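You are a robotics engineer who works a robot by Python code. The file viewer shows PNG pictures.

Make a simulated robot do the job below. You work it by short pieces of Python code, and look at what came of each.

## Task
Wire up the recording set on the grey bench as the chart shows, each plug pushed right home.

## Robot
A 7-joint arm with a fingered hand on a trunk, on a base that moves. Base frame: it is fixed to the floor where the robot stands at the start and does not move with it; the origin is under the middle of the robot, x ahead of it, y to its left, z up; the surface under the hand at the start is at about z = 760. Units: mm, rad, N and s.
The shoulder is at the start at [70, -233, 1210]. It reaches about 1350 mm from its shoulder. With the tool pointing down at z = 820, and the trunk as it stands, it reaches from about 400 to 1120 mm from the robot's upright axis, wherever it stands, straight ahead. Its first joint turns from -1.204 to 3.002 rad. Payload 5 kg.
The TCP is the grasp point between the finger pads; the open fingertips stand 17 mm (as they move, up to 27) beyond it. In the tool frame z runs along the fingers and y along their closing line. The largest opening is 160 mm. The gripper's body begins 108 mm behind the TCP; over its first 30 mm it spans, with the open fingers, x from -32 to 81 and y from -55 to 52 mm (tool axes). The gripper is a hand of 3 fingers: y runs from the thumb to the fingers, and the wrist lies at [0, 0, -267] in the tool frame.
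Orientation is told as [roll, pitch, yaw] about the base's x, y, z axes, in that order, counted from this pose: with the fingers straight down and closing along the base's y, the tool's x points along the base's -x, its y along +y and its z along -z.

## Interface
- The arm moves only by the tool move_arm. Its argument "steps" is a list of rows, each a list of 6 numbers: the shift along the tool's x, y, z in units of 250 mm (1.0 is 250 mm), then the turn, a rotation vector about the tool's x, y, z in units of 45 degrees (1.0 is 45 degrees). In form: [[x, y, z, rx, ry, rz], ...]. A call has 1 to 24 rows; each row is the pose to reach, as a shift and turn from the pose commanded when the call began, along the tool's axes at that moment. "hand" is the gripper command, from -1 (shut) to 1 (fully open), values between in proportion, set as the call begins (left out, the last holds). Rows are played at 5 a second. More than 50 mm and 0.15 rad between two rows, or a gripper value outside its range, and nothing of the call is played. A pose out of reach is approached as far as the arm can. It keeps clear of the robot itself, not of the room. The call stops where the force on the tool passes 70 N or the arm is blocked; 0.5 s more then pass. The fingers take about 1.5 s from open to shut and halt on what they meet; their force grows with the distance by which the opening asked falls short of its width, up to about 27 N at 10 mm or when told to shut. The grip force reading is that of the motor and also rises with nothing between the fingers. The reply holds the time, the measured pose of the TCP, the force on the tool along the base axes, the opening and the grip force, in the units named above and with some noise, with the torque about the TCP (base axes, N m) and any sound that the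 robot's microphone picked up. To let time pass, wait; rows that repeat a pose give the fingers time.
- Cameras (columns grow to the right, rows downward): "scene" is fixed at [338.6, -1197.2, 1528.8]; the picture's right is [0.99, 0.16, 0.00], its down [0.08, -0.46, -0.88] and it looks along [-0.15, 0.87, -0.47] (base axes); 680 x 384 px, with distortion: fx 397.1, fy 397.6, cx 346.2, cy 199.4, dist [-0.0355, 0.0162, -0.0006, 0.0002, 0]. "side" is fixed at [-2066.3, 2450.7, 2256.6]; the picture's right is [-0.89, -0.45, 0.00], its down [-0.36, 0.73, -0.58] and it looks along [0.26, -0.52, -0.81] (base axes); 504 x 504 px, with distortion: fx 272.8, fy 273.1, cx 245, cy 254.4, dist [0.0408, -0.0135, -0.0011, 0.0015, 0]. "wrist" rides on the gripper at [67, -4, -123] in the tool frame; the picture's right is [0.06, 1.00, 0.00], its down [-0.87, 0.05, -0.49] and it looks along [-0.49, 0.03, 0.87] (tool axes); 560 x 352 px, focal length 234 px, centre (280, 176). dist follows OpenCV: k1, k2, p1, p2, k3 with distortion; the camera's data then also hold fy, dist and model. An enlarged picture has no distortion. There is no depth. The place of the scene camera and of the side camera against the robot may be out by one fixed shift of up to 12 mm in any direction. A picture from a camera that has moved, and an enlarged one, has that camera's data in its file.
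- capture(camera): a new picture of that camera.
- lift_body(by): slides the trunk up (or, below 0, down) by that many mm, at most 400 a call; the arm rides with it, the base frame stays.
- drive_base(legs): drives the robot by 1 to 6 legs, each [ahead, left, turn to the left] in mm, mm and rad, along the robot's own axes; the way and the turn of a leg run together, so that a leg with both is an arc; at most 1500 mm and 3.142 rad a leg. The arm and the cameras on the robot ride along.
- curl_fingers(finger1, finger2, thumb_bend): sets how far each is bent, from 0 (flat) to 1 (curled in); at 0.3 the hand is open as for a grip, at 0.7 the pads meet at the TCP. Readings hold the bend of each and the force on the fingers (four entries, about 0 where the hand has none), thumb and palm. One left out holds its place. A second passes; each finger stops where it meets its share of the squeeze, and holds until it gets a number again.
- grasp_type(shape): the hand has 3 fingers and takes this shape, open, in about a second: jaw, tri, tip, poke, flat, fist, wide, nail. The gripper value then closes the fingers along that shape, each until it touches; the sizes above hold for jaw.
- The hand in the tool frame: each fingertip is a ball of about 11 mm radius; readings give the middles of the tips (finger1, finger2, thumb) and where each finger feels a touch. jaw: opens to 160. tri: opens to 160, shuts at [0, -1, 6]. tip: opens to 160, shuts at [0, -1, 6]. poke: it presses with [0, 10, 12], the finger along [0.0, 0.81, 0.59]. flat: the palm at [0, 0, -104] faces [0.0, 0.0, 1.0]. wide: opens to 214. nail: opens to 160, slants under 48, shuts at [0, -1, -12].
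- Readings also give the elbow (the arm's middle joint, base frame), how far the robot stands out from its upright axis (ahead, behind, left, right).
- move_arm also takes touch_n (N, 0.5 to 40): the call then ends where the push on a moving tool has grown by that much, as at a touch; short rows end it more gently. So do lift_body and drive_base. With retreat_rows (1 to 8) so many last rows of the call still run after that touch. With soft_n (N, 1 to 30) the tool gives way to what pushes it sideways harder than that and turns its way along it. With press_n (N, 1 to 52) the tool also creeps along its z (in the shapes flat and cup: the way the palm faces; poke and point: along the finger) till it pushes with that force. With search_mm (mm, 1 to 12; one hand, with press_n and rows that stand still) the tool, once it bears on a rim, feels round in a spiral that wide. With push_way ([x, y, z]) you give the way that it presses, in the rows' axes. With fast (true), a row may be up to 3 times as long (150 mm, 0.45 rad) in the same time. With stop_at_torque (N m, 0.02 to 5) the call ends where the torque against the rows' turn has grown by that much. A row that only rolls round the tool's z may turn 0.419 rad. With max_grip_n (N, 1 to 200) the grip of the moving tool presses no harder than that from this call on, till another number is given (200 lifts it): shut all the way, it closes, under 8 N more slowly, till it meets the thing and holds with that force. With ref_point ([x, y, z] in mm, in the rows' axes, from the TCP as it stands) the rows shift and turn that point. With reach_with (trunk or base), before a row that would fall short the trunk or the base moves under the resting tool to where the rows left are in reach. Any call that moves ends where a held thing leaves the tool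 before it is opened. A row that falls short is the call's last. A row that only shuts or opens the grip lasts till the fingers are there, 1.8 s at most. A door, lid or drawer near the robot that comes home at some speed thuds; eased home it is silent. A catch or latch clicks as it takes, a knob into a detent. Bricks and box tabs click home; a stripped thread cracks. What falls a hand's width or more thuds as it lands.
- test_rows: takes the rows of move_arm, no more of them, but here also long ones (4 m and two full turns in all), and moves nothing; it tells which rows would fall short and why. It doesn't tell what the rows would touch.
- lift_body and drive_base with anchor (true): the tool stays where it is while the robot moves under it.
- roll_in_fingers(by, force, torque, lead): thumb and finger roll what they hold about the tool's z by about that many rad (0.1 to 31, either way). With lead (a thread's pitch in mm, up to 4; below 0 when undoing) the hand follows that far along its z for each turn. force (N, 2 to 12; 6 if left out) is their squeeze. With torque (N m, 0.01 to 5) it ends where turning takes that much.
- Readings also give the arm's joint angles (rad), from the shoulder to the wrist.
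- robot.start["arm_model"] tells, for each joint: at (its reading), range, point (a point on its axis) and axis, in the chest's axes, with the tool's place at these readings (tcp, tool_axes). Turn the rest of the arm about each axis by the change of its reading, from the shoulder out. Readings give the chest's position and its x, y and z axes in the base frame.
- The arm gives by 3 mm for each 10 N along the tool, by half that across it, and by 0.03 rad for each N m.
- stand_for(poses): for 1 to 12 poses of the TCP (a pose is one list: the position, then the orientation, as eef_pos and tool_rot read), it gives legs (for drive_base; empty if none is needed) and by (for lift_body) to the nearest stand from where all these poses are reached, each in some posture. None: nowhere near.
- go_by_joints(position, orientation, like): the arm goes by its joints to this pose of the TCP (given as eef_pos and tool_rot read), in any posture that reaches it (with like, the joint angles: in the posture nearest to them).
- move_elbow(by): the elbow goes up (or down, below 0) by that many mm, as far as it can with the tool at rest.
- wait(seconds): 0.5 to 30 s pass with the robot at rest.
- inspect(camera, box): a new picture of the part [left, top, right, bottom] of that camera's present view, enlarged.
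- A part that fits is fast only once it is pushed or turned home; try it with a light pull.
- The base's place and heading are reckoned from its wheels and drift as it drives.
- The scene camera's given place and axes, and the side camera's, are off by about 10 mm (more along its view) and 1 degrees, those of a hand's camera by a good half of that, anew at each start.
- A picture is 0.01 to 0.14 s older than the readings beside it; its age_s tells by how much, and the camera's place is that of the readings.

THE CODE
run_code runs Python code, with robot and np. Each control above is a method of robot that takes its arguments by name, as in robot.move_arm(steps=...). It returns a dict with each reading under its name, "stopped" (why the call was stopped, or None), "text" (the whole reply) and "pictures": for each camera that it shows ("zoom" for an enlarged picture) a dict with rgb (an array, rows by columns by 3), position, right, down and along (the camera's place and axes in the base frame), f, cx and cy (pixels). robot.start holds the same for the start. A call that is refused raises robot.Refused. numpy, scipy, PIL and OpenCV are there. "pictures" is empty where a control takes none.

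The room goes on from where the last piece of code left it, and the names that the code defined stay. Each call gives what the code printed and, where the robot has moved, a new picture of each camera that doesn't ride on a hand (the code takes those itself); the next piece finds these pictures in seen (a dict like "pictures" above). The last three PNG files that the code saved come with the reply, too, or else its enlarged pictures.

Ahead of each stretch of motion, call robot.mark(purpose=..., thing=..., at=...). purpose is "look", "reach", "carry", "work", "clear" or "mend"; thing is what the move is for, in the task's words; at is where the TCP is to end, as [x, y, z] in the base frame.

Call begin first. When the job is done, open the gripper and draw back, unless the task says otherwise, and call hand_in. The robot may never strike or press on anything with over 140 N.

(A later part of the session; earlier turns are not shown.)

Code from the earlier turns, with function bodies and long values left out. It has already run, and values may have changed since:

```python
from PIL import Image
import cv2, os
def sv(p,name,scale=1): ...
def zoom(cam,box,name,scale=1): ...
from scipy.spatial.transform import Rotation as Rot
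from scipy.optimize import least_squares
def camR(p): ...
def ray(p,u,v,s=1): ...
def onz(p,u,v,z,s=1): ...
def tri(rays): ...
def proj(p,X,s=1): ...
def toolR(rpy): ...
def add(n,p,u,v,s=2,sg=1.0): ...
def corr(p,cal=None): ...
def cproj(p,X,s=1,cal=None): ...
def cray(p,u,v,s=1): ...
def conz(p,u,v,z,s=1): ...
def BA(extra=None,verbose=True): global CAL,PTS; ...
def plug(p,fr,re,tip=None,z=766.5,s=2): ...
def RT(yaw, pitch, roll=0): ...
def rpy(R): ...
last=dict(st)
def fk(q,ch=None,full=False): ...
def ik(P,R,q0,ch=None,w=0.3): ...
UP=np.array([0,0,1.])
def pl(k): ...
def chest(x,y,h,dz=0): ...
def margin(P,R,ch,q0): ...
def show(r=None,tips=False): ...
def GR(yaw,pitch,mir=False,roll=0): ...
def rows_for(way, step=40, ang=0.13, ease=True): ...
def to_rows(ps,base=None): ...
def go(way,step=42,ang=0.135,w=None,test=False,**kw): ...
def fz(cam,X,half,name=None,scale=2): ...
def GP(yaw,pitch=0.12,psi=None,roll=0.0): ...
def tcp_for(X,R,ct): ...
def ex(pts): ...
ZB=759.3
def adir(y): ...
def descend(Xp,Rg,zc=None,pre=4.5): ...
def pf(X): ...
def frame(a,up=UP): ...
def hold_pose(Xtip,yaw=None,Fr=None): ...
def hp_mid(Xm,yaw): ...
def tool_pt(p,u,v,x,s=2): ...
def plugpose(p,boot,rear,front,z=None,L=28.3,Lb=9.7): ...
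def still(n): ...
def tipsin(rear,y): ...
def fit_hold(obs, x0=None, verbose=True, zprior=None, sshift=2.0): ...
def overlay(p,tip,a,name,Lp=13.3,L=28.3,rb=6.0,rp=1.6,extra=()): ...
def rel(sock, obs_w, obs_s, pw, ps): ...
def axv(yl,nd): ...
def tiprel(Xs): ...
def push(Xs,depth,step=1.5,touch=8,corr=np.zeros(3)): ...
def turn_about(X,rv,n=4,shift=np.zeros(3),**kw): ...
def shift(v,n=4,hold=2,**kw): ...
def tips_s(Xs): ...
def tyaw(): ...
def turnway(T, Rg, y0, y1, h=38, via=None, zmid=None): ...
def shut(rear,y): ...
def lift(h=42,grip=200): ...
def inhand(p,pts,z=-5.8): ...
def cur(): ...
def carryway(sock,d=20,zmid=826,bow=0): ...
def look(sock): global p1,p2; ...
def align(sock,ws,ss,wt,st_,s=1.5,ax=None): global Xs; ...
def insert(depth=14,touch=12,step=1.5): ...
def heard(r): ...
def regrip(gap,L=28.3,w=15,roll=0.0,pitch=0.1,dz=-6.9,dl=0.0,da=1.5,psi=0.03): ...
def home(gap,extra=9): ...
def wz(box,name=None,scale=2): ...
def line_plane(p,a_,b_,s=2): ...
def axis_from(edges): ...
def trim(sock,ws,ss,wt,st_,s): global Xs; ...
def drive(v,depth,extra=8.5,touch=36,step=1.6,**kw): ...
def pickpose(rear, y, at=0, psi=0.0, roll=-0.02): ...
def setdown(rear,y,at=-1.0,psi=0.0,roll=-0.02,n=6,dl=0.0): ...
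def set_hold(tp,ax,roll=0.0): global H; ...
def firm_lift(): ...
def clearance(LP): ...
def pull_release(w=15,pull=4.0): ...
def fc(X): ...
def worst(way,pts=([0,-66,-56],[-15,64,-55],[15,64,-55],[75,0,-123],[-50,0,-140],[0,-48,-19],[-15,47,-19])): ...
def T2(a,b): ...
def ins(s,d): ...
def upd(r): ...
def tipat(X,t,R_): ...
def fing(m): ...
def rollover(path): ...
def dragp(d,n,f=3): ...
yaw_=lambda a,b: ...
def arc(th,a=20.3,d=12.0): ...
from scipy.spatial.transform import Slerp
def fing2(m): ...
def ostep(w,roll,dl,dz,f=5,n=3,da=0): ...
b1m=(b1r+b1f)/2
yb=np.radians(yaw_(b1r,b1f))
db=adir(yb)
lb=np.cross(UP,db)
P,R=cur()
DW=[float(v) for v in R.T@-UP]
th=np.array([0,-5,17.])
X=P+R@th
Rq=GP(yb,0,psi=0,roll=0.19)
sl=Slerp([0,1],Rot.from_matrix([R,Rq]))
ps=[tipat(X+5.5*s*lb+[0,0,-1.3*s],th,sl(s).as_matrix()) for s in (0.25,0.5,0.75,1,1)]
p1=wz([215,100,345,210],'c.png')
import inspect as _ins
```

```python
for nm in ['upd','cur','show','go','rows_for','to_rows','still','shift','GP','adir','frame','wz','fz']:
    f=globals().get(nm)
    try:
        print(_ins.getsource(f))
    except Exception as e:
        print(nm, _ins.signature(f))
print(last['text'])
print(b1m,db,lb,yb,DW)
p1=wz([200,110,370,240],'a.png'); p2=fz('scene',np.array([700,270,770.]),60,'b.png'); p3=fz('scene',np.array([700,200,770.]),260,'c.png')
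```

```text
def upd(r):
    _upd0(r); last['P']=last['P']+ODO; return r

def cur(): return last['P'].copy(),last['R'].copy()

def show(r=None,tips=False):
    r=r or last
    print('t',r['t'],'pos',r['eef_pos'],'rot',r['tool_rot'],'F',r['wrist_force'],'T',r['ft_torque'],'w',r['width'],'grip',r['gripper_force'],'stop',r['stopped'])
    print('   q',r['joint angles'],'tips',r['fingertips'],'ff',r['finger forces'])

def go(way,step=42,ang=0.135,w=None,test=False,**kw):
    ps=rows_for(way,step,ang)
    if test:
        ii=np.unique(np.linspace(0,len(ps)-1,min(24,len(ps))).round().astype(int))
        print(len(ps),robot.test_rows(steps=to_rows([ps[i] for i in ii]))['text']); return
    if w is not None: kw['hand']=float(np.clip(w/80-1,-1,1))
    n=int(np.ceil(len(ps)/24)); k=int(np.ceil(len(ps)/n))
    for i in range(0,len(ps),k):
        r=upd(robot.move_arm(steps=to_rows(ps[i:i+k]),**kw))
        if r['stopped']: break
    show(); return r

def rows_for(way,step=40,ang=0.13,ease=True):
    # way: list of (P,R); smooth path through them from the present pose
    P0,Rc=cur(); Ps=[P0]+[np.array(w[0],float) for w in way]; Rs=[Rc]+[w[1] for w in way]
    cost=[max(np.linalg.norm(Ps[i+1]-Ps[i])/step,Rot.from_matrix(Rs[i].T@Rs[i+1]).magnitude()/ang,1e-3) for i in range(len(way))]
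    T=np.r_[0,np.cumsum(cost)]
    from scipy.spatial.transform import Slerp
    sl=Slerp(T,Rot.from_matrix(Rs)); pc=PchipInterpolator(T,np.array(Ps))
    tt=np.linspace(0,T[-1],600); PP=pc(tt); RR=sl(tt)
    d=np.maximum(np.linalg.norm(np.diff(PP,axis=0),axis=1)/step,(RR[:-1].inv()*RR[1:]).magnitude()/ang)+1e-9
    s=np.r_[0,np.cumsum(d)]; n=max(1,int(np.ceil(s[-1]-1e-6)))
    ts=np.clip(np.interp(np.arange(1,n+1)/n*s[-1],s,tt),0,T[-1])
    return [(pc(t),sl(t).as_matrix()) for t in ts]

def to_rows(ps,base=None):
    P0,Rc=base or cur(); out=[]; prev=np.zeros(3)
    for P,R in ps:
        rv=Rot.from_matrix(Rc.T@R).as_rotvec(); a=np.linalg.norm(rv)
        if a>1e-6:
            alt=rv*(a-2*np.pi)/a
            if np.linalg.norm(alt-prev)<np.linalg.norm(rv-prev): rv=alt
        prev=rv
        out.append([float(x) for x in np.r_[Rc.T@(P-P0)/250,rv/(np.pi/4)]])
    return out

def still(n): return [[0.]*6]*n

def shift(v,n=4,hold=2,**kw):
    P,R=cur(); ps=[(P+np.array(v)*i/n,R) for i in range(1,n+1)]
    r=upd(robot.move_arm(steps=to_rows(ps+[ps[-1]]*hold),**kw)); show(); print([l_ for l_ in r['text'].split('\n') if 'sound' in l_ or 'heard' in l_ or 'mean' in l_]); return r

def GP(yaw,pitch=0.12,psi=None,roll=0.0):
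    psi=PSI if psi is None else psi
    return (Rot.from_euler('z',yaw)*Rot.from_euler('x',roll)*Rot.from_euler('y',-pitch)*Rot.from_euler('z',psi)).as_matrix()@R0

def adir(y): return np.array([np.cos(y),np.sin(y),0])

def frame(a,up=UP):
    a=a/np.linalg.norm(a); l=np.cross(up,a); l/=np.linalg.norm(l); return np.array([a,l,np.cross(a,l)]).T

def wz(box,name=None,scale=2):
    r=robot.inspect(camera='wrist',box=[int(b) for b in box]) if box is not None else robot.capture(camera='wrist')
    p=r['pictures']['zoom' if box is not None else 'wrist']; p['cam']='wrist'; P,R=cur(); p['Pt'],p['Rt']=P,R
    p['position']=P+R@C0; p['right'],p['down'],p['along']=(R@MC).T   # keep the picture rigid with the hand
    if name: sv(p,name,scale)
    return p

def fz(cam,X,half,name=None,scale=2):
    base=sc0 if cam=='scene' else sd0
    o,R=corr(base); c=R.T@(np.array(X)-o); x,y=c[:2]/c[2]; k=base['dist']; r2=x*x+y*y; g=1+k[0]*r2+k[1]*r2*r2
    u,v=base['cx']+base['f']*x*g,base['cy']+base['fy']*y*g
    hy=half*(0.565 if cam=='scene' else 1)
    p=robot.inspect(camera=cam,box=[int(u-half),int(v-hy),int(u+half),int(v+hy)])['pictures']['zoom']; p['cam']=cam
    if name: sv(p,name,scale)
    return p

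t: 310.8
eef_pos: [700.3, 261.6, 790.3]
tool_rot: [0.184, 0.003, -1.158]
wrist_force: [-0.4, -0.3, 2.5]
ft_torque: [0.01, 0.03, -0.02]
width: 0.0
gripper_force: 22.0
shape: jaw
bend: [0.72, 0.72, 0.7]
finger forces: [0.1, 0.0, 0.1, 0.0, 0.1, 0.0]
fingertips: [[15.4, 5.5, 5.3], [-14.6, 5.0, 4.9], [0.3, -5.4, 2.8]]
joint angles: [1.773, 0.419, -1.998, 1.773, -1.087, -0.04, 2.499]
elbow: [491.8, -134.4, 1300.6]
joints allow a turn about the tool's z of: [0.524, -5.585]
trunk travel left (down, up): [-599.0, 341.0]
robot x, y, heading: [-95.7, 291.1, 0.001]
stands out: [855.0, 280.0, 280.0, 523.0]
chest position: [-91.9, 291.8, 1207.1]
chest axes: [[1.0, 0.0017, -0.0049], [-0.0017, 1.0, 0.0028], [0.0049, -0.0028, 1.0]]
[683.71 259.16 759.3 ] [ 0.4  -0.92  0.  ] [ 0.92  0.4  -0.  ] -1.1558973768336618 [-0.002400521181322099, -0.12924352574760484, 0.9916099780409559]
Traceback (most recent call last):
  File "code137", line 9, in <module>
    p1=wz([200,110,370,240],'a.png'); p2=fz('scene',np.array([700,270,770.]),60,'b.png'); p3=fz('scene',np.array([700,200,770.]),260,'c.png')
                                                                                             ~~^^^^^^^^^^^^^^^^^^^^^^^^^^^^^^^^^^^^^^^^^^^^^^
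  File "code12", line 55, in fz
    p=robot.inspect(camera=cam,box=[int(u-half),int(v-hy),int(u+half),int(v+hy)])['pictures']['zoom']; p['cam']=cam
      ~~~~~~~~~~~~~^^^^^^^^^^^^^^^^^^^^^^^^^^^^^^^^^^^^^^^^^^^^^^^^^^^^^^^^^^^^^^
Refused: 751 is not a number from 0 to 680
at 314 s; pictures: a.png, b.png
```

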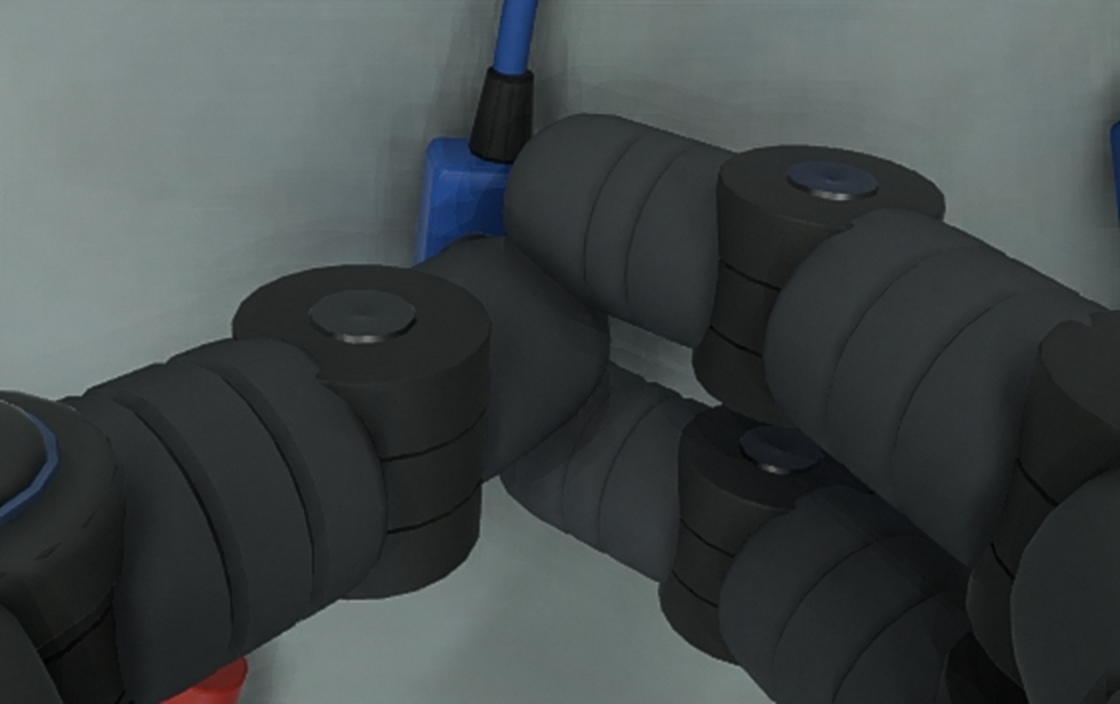

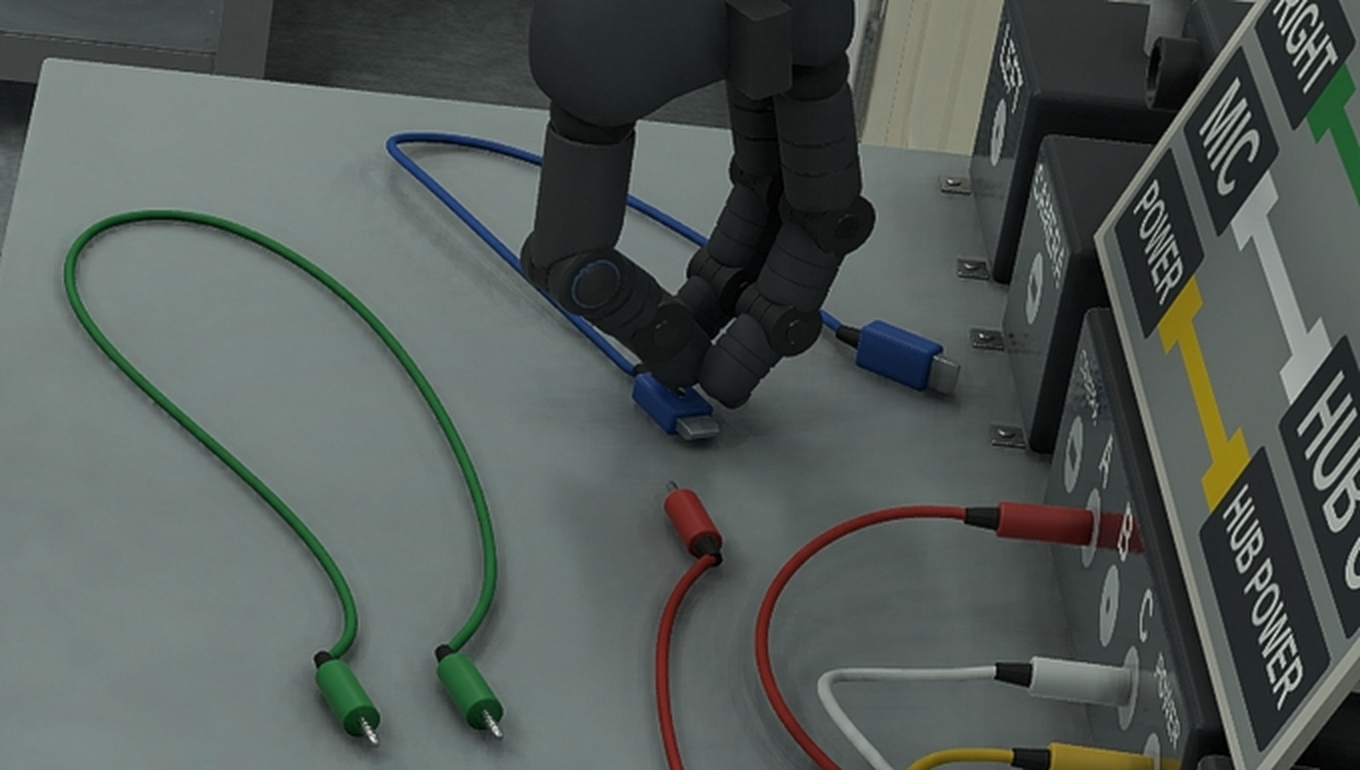

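```python
p1=wz([230,115,310,175],'a.png'); p2=fz('scene',np.array([697,264,770.]),20,'b.png')
fing2(b1m)
Fb=frame(db)
def ov_blue(p,rear,yaw,pitch,roll,name,tips=True):
    # rear: centre of the rear face
    Fp=(Rot.from_euler('z',yaw)*Rot.from_euler('y',pitch)*Rot.from_euler('x',roll)).as_matrix()
    im=np.array(Image.fromarray(p['rgb']).resize((p['rgb'].shape[1]*2,p['rgb'].shape[0]*2),Image.LANCZOS)).copy()
    for (x0,x1,hw,hh) in [(0,28,8,5),(28,36.5,6.5,2.25)]:
        C=[np.array([x,y,z]) for x in (x0,x1) for y in (-hw,hw) for z in (-hh,hh)]
        for i in range(8):
            for j in range(i):
                if (np.abs(C[i]-C[j])>0).sum()==1:
                    a,b=[tuple(int(round(v)) for v in cproj(p,rear+Fp@C[k],2)) for k in (i,j)]
                    cv2.line(im,a,b,(255,0,255),1)
    if tips:
        P,R=cur()
        for t in last['fingertips']:
            X=P+R@np.array(t); c=cproj(p,X,2); r_=2*p['f']*11/np.linalg.norm(X-p['position'])
            cv2.circle(im,tuple(int(round(v)) for v in c),int(r_),(0,255,255),1)
    Image.fromarray(im).save(name)
rear=b1m+13*lb-14*db+[0,0,8.5]
ov_blue(p1,rear,np.radians(-68),0.1,0,'a.png'); ov_blue(p2,rear,np.radians(-68),0.1,0,'b.png')
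```

```text
tips (along,left,h) [array([-16.03,  23.08,  26.7 ]), array([13.97, 22.49, 26.93]), array([-0.94, 11.89, 27.13])] touch []
at 316 s; pictures: a.png, b.png
```

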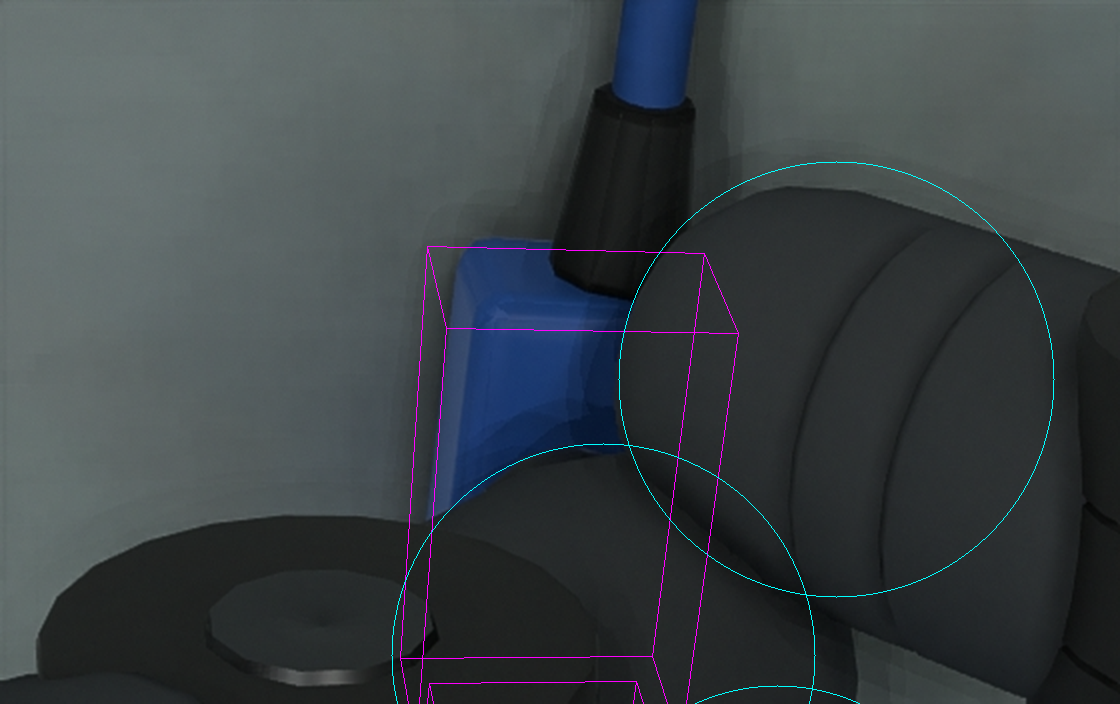

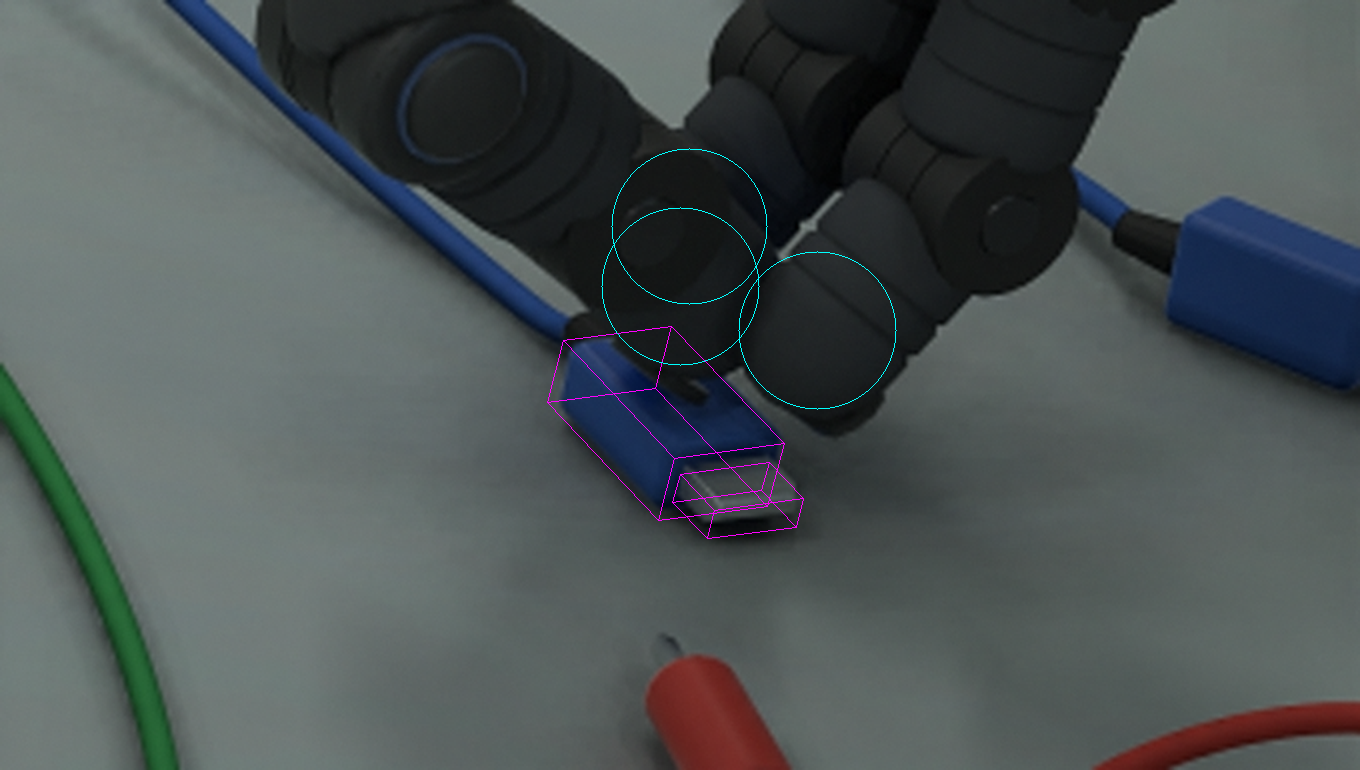

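```python
yb=np.radians(-68); db=adir(yb); lb=np.cross(UP,db); b1m=np.array([683.71,259.16,ZB])+13.7*np.array([0.915,0.404,0]); fing2(b1m)
def pair():
    t=np.array(last['fingertips']); return (t[1]+t[2])/2
def slide(keys,f=3,n=4,hold=1,piv=None,**kw):
    # keys: (along,left,dz,roll,psi[,pitch]) of the pivot (nail level between thumb and finger2), relative to b1m; dz relative to now
    P,R=cur(); piv=pair()+[0,0,12.8] if piv is None else np.array(piv,float); X0=P+R@piv; ps=[]; Xa,Ra=X0,R
    for k in keys:
        Xb=b1m+k[0]*db+k[1]*lb; Xb[2]=X0[2]+k[2]; Rb=GP(yb,k[5] if len(k)>5 else 0,psi=k[4],roll=k[3]); sl=Slerp([0,1],Rot.from_matrix([Ra,Rb]))
        ps+=[tipat(Xa+(Xb-Xa)*s,piv,sl(s).as_matrix()) for s in np.arange(1,n+1)/n]; Xa,Ra=Xb,Rb
    if f: kw.update(press_n=f,push_way=[float(v) for v in R.T@-UP])
    upd(robot.move_arm(steps=to_rows(ps+[ps[-1]]*hold),**kw)); show(); fing2(b1m)
P,R=cur(); print(frame(db).T@(P+R@(pair()+[0,0,12.8])-b1m))
robot.mark(purpose='reach',thing='blue plug',at=list(P-10*db-5*lb))
slide([(-3,0.8,0.3,0.15,0.03),(-3.5,0.3,-0.2,0.04,0.08)],f=3,n=5)
p1=wz([215,105,335,195],'a.png'); p2=fz('scene',np.array([697,264,770.]),20,'b.png')
```

```text
tips (along,left,h) [array([-16.3 ,   8.88,  26.7 ]), array([13.7 ,  9.21, 26.93]), array([-0.87, -1.84, 27.13])] touch []
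[ 6.32  6.02 14.45]
t 318.8 pos [692.6, 269.6, 788.2] rot [0.047, -0.006, -1.107] F [-0.5, 0.9, 2.9] T [-0.05, 0.0, -0.01] w 0.0 grip 26.6 stop None
   q [1.773, 0.351, -2.0, 1.682, -1.168, 0.105, 2.429] tips [[14.7, 5.0, 4.8], [-14.2, 5.0, 6.0], [0.5, -3.4, 3.0]] ff [0.0, 0.1, 0.0, 0.0, 0.0, 0.0]
tips (along,left,h) [array([-25.66,   2.76,  24.27]), array([ 3.15,  5.11, 23.22]), array([-10.84,  -4.57,  25.74])] touch []
at 319 s; pictures: scene, side, a.png, b.png
```

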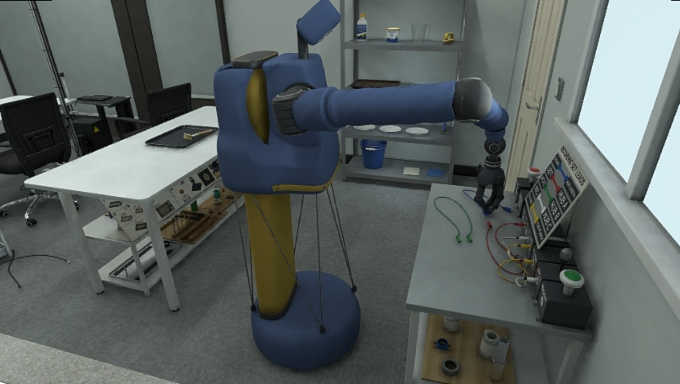

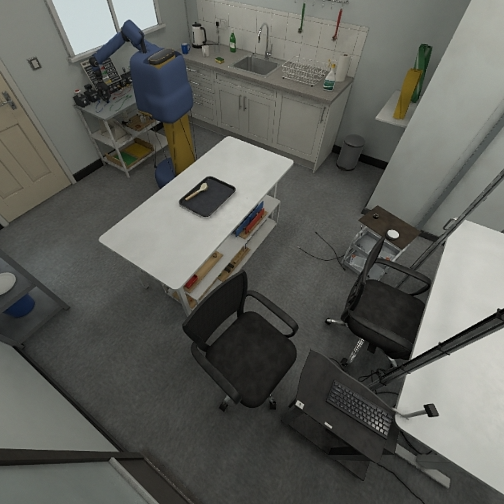

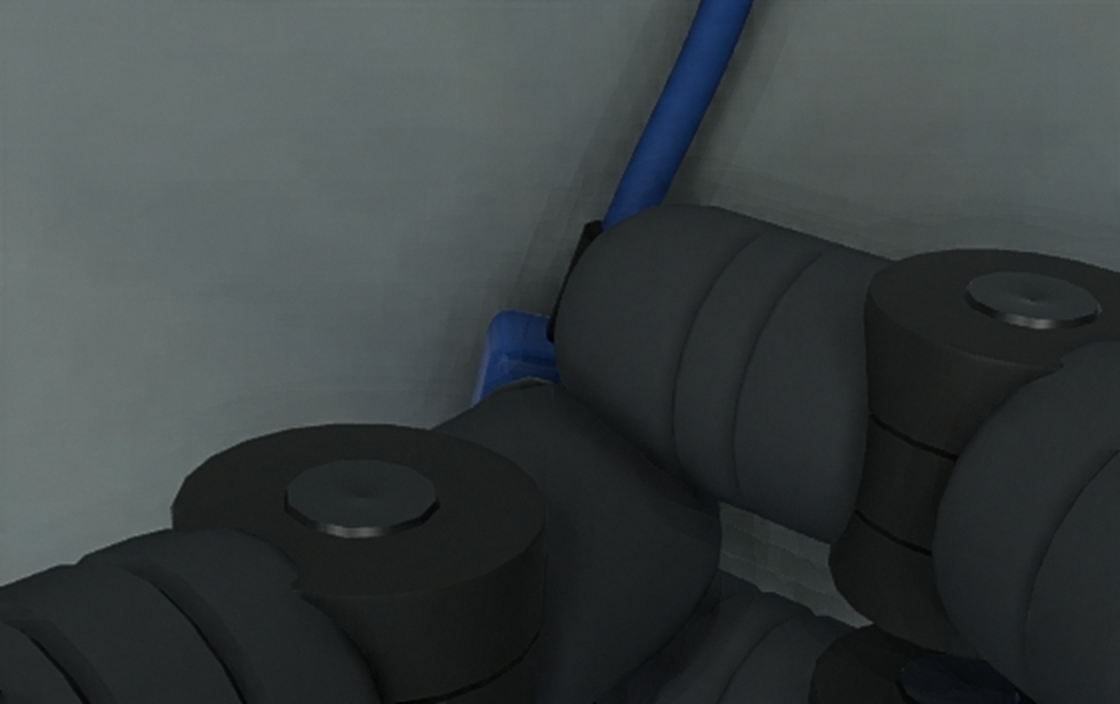

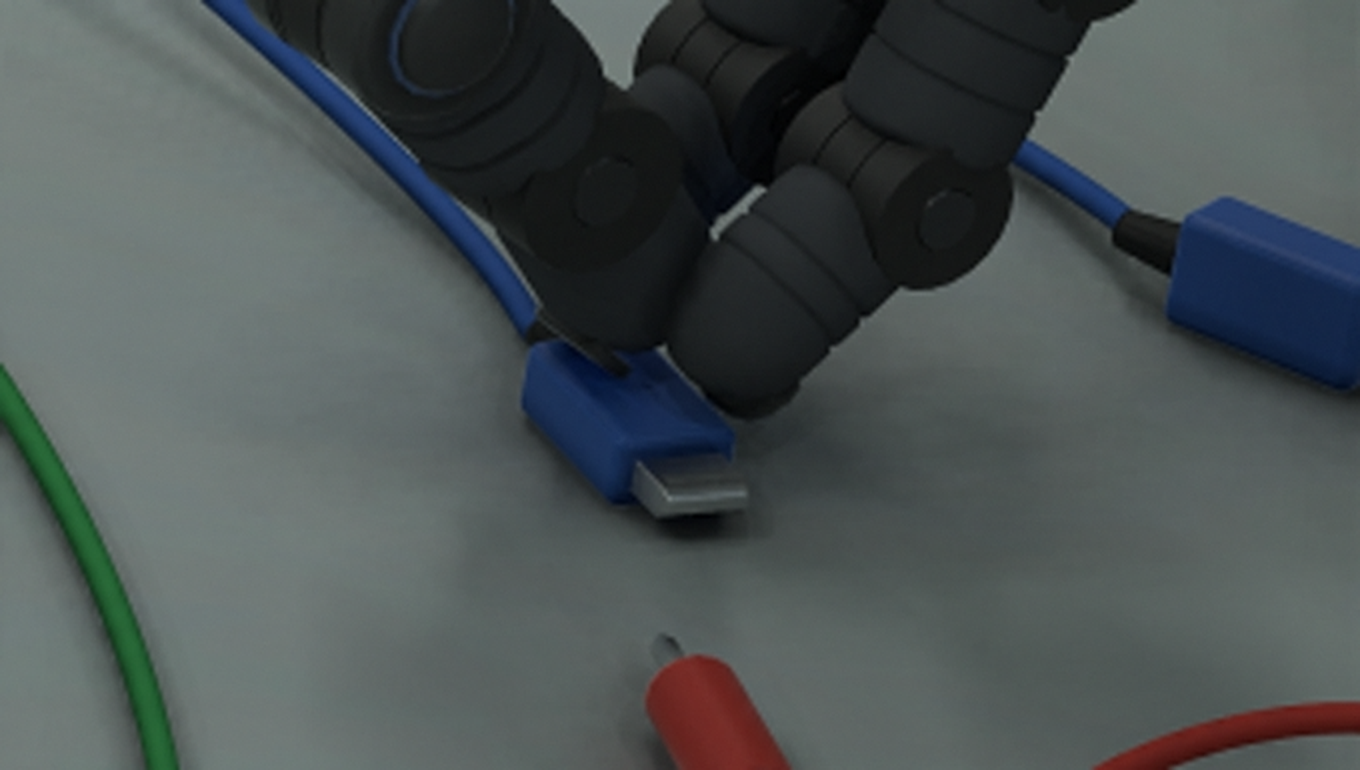

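```python
def fit_blue(obs,x0,prior=None,ssh=(0.7,0.7)):
    # obs: (pic,u,v,(x,y,z in plug frame)); x: along,left,h of the rear centre (rel. b1m), yaw,pitch,roll
    def pose(x): return b1m+x[0]*db+x[1]*lb+[0,0,x[2]],(Rot.from_euler('z',x[3])*Rot.from_euler('y',x[4])*Rot.from_euler('x',x[5])).as_matrix()
    def f(x):
        c,Fp=pose(x); r=[]
        for p,u,v,q in obs:
            X=c+Fp@np.array(q,float)
            if p['cam']=='scene': X=X+camR(p)@np.array([x[6],x[7],0])
            r+=list((cproj(p,X,2)-[u,v])/(0.5*2*p['f']/np.linalg.norm(X-p['position'])))
        r+=[x[6]/ssh[0],x[7]/ssh[1]]
        for i,(m,s) in (prior or {}).items(): r.append((x[i]-m)/s)
        return np.array(r)
    s=least_squares(f,np.r_[x0,0,0]); x=s.x; print('rear',x[:3],'yaw,pitch,roll',np.degrees(x[3:6]),'shift',x[6:],'res',s.fun); return pose(x)[0],x
obs=[(p2,667,497,(36.5,-6.5,2.25)),(p2,747,488,(36.5,6.5,2.25)),(p2,660,519,(36.5,-6.5,-2.25)),(p2,637,461,(28,-6.5,2.25)),(p2,530,347,(0,-7.7,4.7)),(p2,735,434,(28,7.7,4.7)),(p2,613,502,(28,-7.7,-4.7)),(p1,497,313,(0,-7.5,-4.5)),(p1,503,357,(0,-7.5,4.5))]
c,x=fit_blue(obs,[-14,-5,6,yb,0,0])
ov_blue(p1,c,x[3],x[4],x[5],'a.png'); ov_blue(p2,c+camR(p2)@np.array([x[6],x[7],0]),x[3],x[4],x[5],'b.png')
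```

```text
rear [-16.44  -3.76   6.33] yaw,pitch,roll [-72.51  -0.27  -1.77] shift [-0.32  0.03] res [-0.96 -1.57  2.61 -0.53 -0.81  0.7  -1.17 -0.25 -0.42 -0.94  0.65  1.13  0.4   1.42  0.07  0.07 -0.34 -0.32 -0.46  0.04]
at 319 s; pictures: a.png, b.png
```

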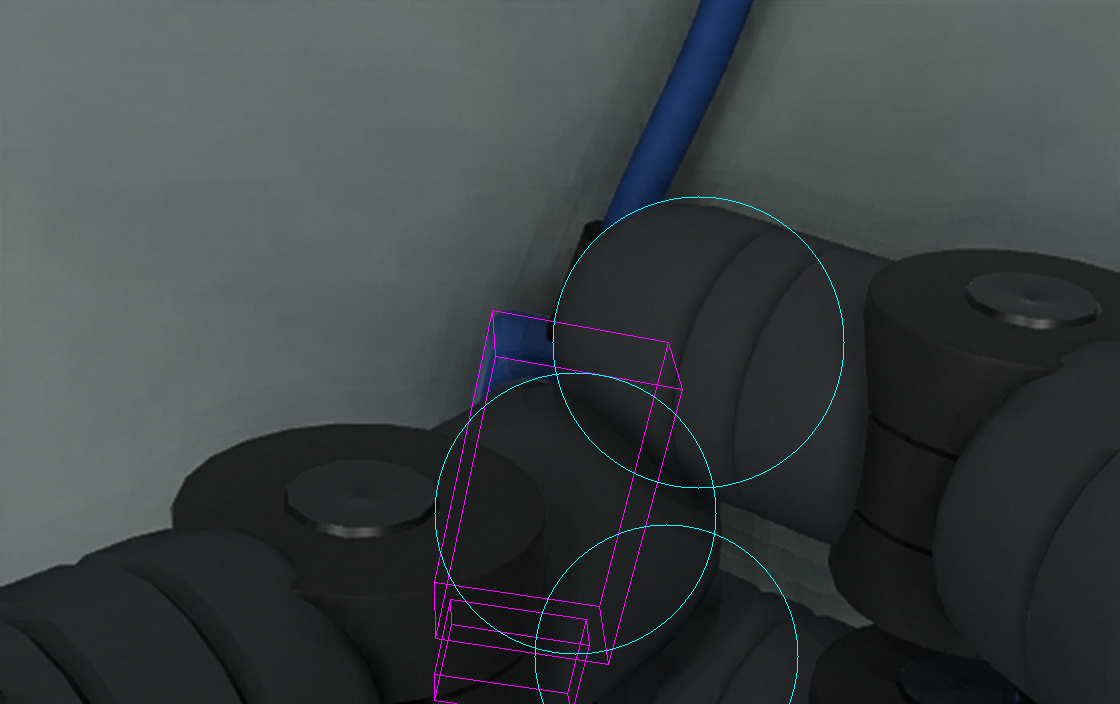

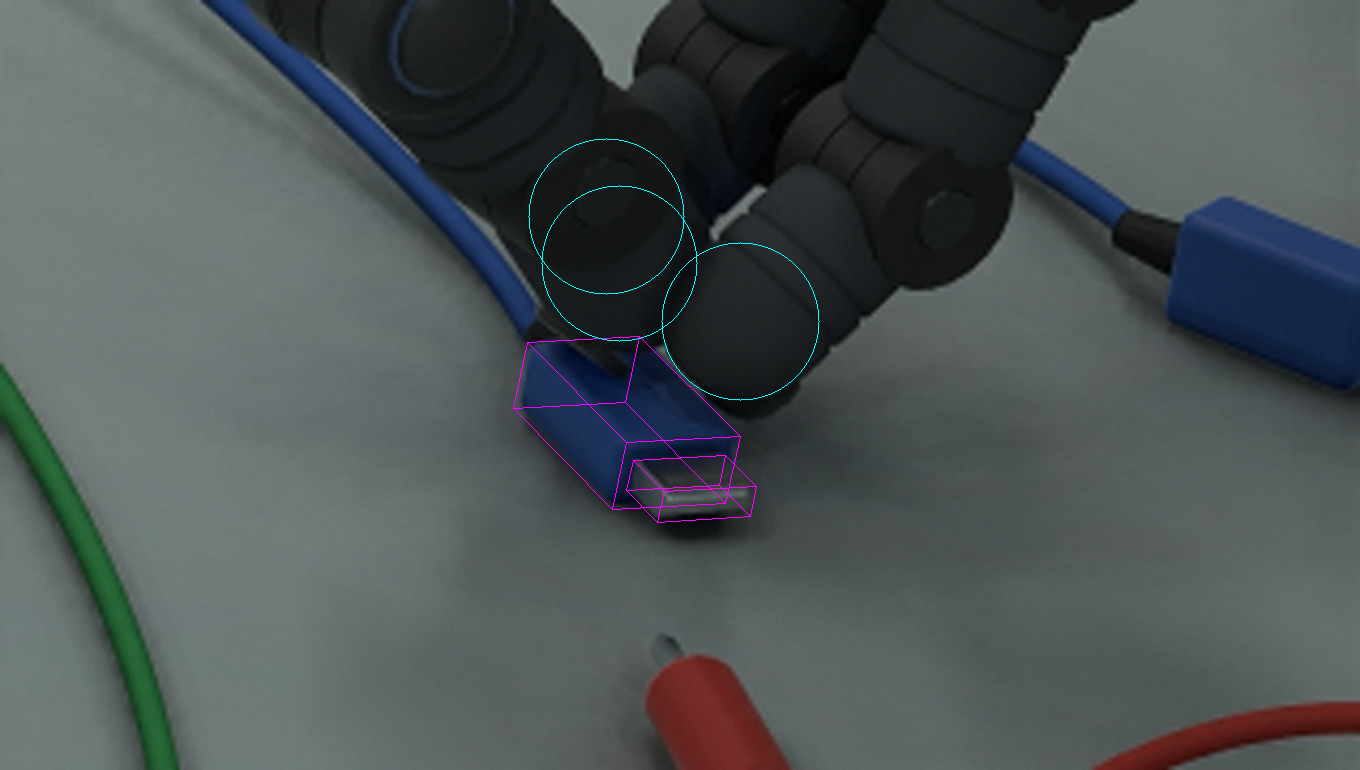

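```python
def rebase(x):
    global b1m,yb,db,lb
    c=b1m+x[0]*db+x[1]*lb; yb=x[3]; db=adir(yb); lb=np.cross(UP,db); b1m=c.copy()
rebase(x); fing2(b1m)   # now relative to the rear face's centre
def nails(L=14):
    P,R=cur(); F=frame(db); print('nails',[F.T@(P+R@(np.array(t)+[0,0,L])-b1m) for t in last['fingertips']])
nails()
def rollto(dr,piv,f=5,n=3,d=(0,0,0),hold=2,dpsi=0,**kw):
    P,R=cur(); piv=np.array(piv,float); X=P+R@piv; v=d[0]*db+d[1]*lb+[0,0,d[2]]
    ps=[tipat(X+v*s,piv,Rot.from_rotvec(db*dr*s).as_matrix()@Rot.from_rotvec(UP*dpsi*s).as_matrix()@R) for s in np.arange(1,n+1)/n]
    if f: kw.update(press_n=f,push_way=[float(v) for v in R.T@-UP])
    upd(robot.move_arm(steps=to_rows(ps+[ps[-1]]*hold),**kw)); show(); fing2(b1m); nails()
rollto(-0.09,np.array(last['fingertips'][1])+[0,0,14],f=6,d=(0,0,-1.0))
p2=fz('scene',np.array([694,264,770.]),20,'b.png')
```

```text
tips (along,left,h) [array([-9.71,  5.77, 24.27]), array([18.83, 10.38, 23.22]), array([ 5.64, -0.36, 25.74])] touch []
nails [array([-9.74,  6.44, 10.28]), array([18.79, 11.05,  9.23]), array([ 5.61,  0.3 , 11.76])]
t 320.3 pos [695.1, 270.5, 788.1] rot [-0.038, 0.01, -1.107] F [0.9, 0.0, 5.8] T [-0.05, -0.07, 0.01] w 0.0 grip 27.3 stop None
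   q [1.766, 0.314, -2.002, 1.6, -1.216, 0.206, 2.384] tips [[14.4, 3.9, 4.8], [-14.8, 3.5, 4.9], [0.5, -3.4, 3.0]] ff [0.0, 0.0, 0.0, 0.1, 0.0, 0.0]
tips (along,left,h) [array([-9.56,  6.43, 23.78]), array([19.33, 10.64, 23.38]), array([ 5.33,  1.5 , 25.72])] touch []
nails [array([-9.63,  5.86,  9.8 ]), array([19.27, 10.08,  9.39]), array([ 5.26,  0.93, 11.73])]
at 320 s; pictures: scene, side, b.png
```

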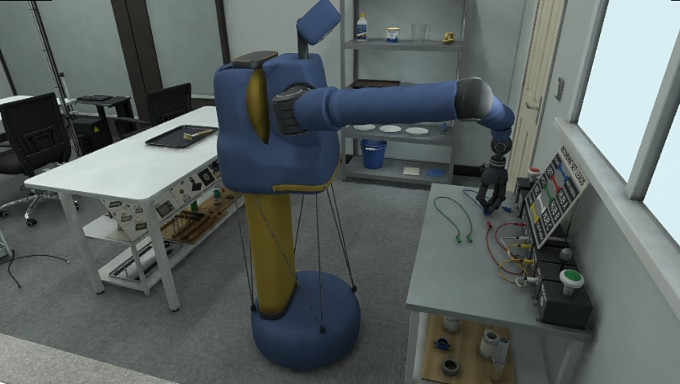

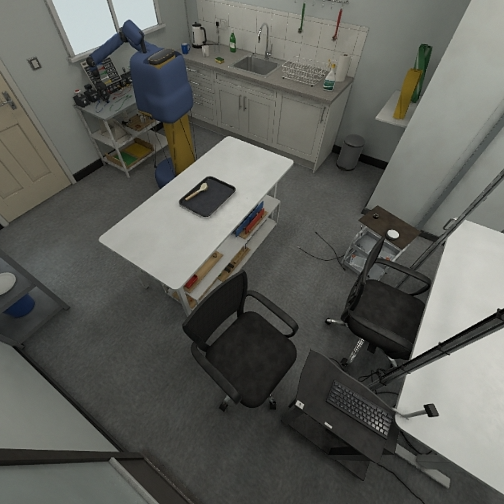

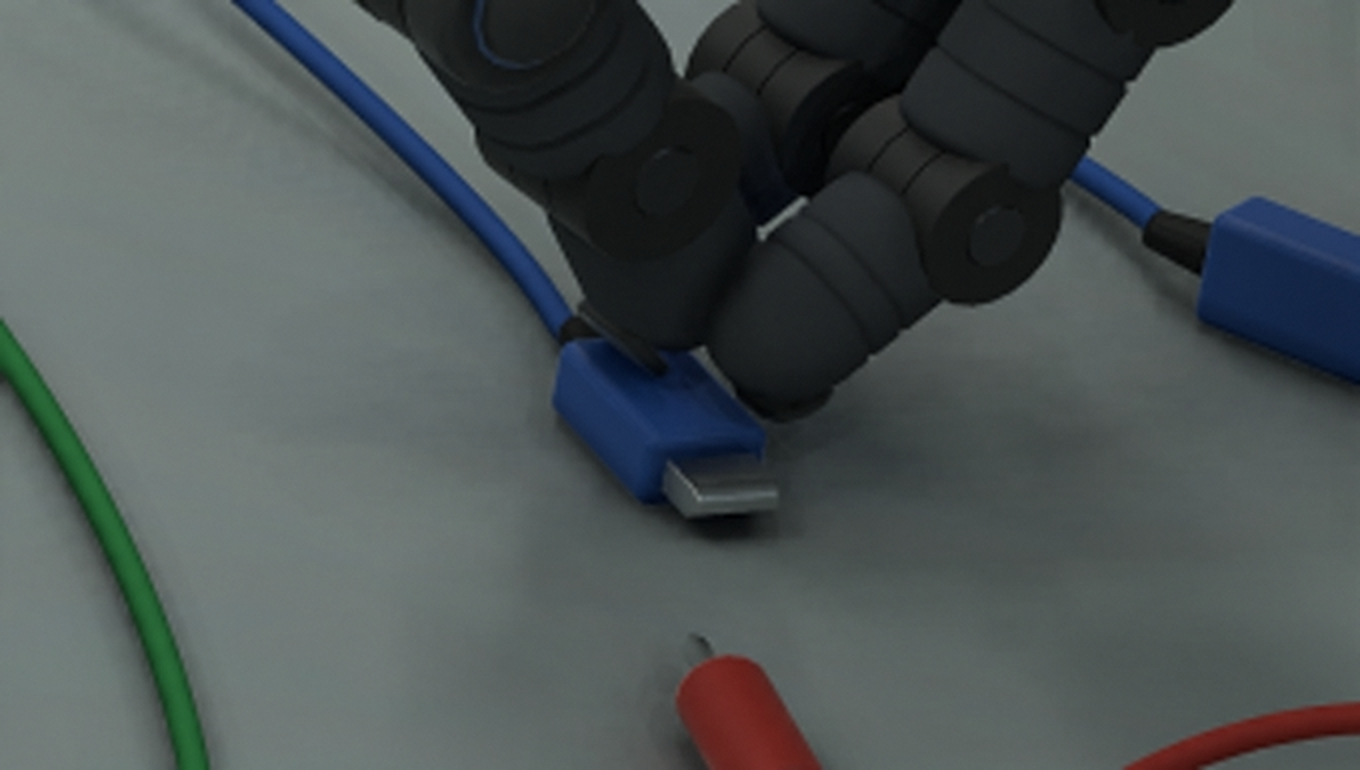

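```python
def curl(**k):
    upd(robot.curl_fingers(**k)); show(); print('bend',last['bend']); fing2(b1m)
curl(thumb_bend=0.675)
p2=fz('scene',np.array([694,264,770.]),20,'b.png')
```

```text
t 321.3 pos [694.6, 271.3, 785.1] rot [-0.043, 0.01, -1.107] F [-0.2, -0.5, 1.8] T [0.02, -0.01, 0.01] w 5.8 grip 1.2 stop None
   q [1.765, 0.312, -2.004, 1.599, -1.215, 0.206, 2.382] tips [[15.4, -3.3, 1.5], [-15.4, -6.0, 1.9], [0.4, -17.2, 4.9]] ff [0.0, 0.0, 0.1, 0.0, 2.6, 0.1]
bend [0.75, 0.76, 0.67]
tips (along,left,h) [array([-9.3 , -1.41, 24.66]), array([21.54,  0.75, 24.02]), array([  7.69, -12.91,  21.68])] touch [None, None, array([ 8.04, -8.33, 18.58])]
at 321 s; pictures: scene, side, b.png
```

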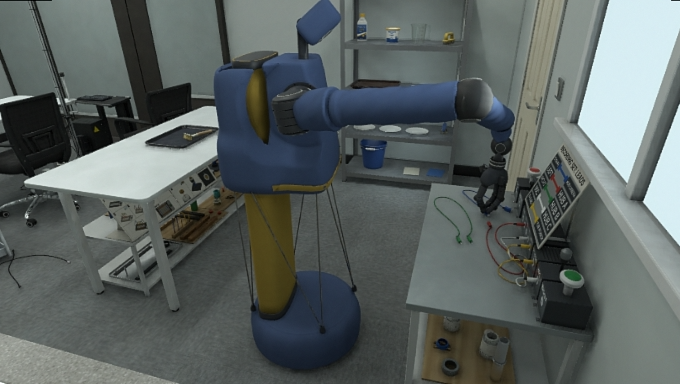

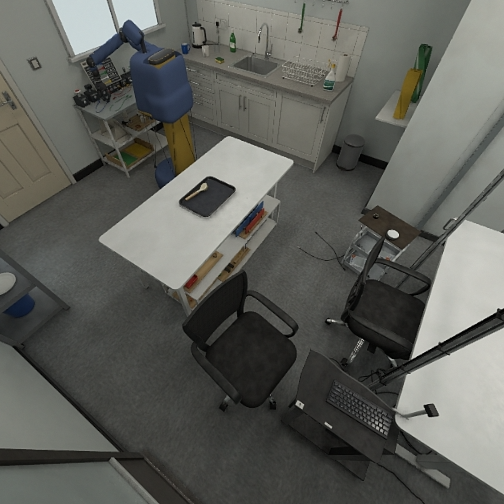

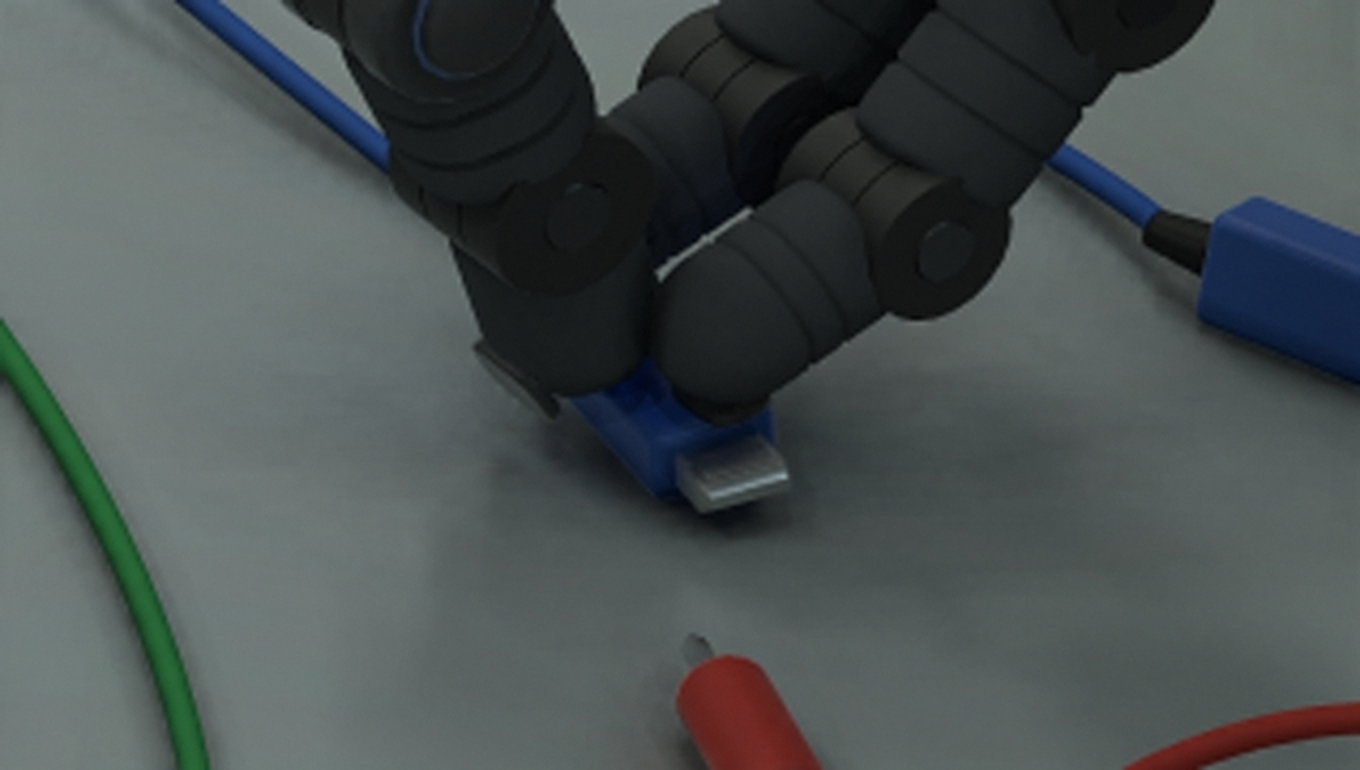

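```python
curl(finger1=0.70,finger2=0.712)
p1=wz([215,105,335,195],'a.png'); p2=fz('scene',np.array([694,264,770.]),20,'b.png')
```

```text
t 324.7 pos [696.3, 270.6, 789.7] rot [-0.038, 0.008, -1.106] F [2.9, 1.5, 10.1] T [-0.11, -0.19, 0.09] w 22.3 grip 5.0 stop None
   q [1.768, 0.312, -2.002, 1.6, -1.216, 0.202, 2.384] tips [[15.3, 15.3, 8.5], [-14.8, 10.2, 6.0], [0.4, -17.2, 4.9]] ff [0.0, 9.9, 0.1, 0.1, 0.0, 0.0]
bend [0.67, 0.7, 0.67]
tips (along,left,h) [array([-11.72,  18.24,  20.76]), array([18.81, 18.09, 23.21]), array([  8.17, -11.32,  25.45])] touch [None, array([22.2 , 15.34, 11.2 ]), None]
at 325 s; pictures: scene, side, a.png, b.png
```

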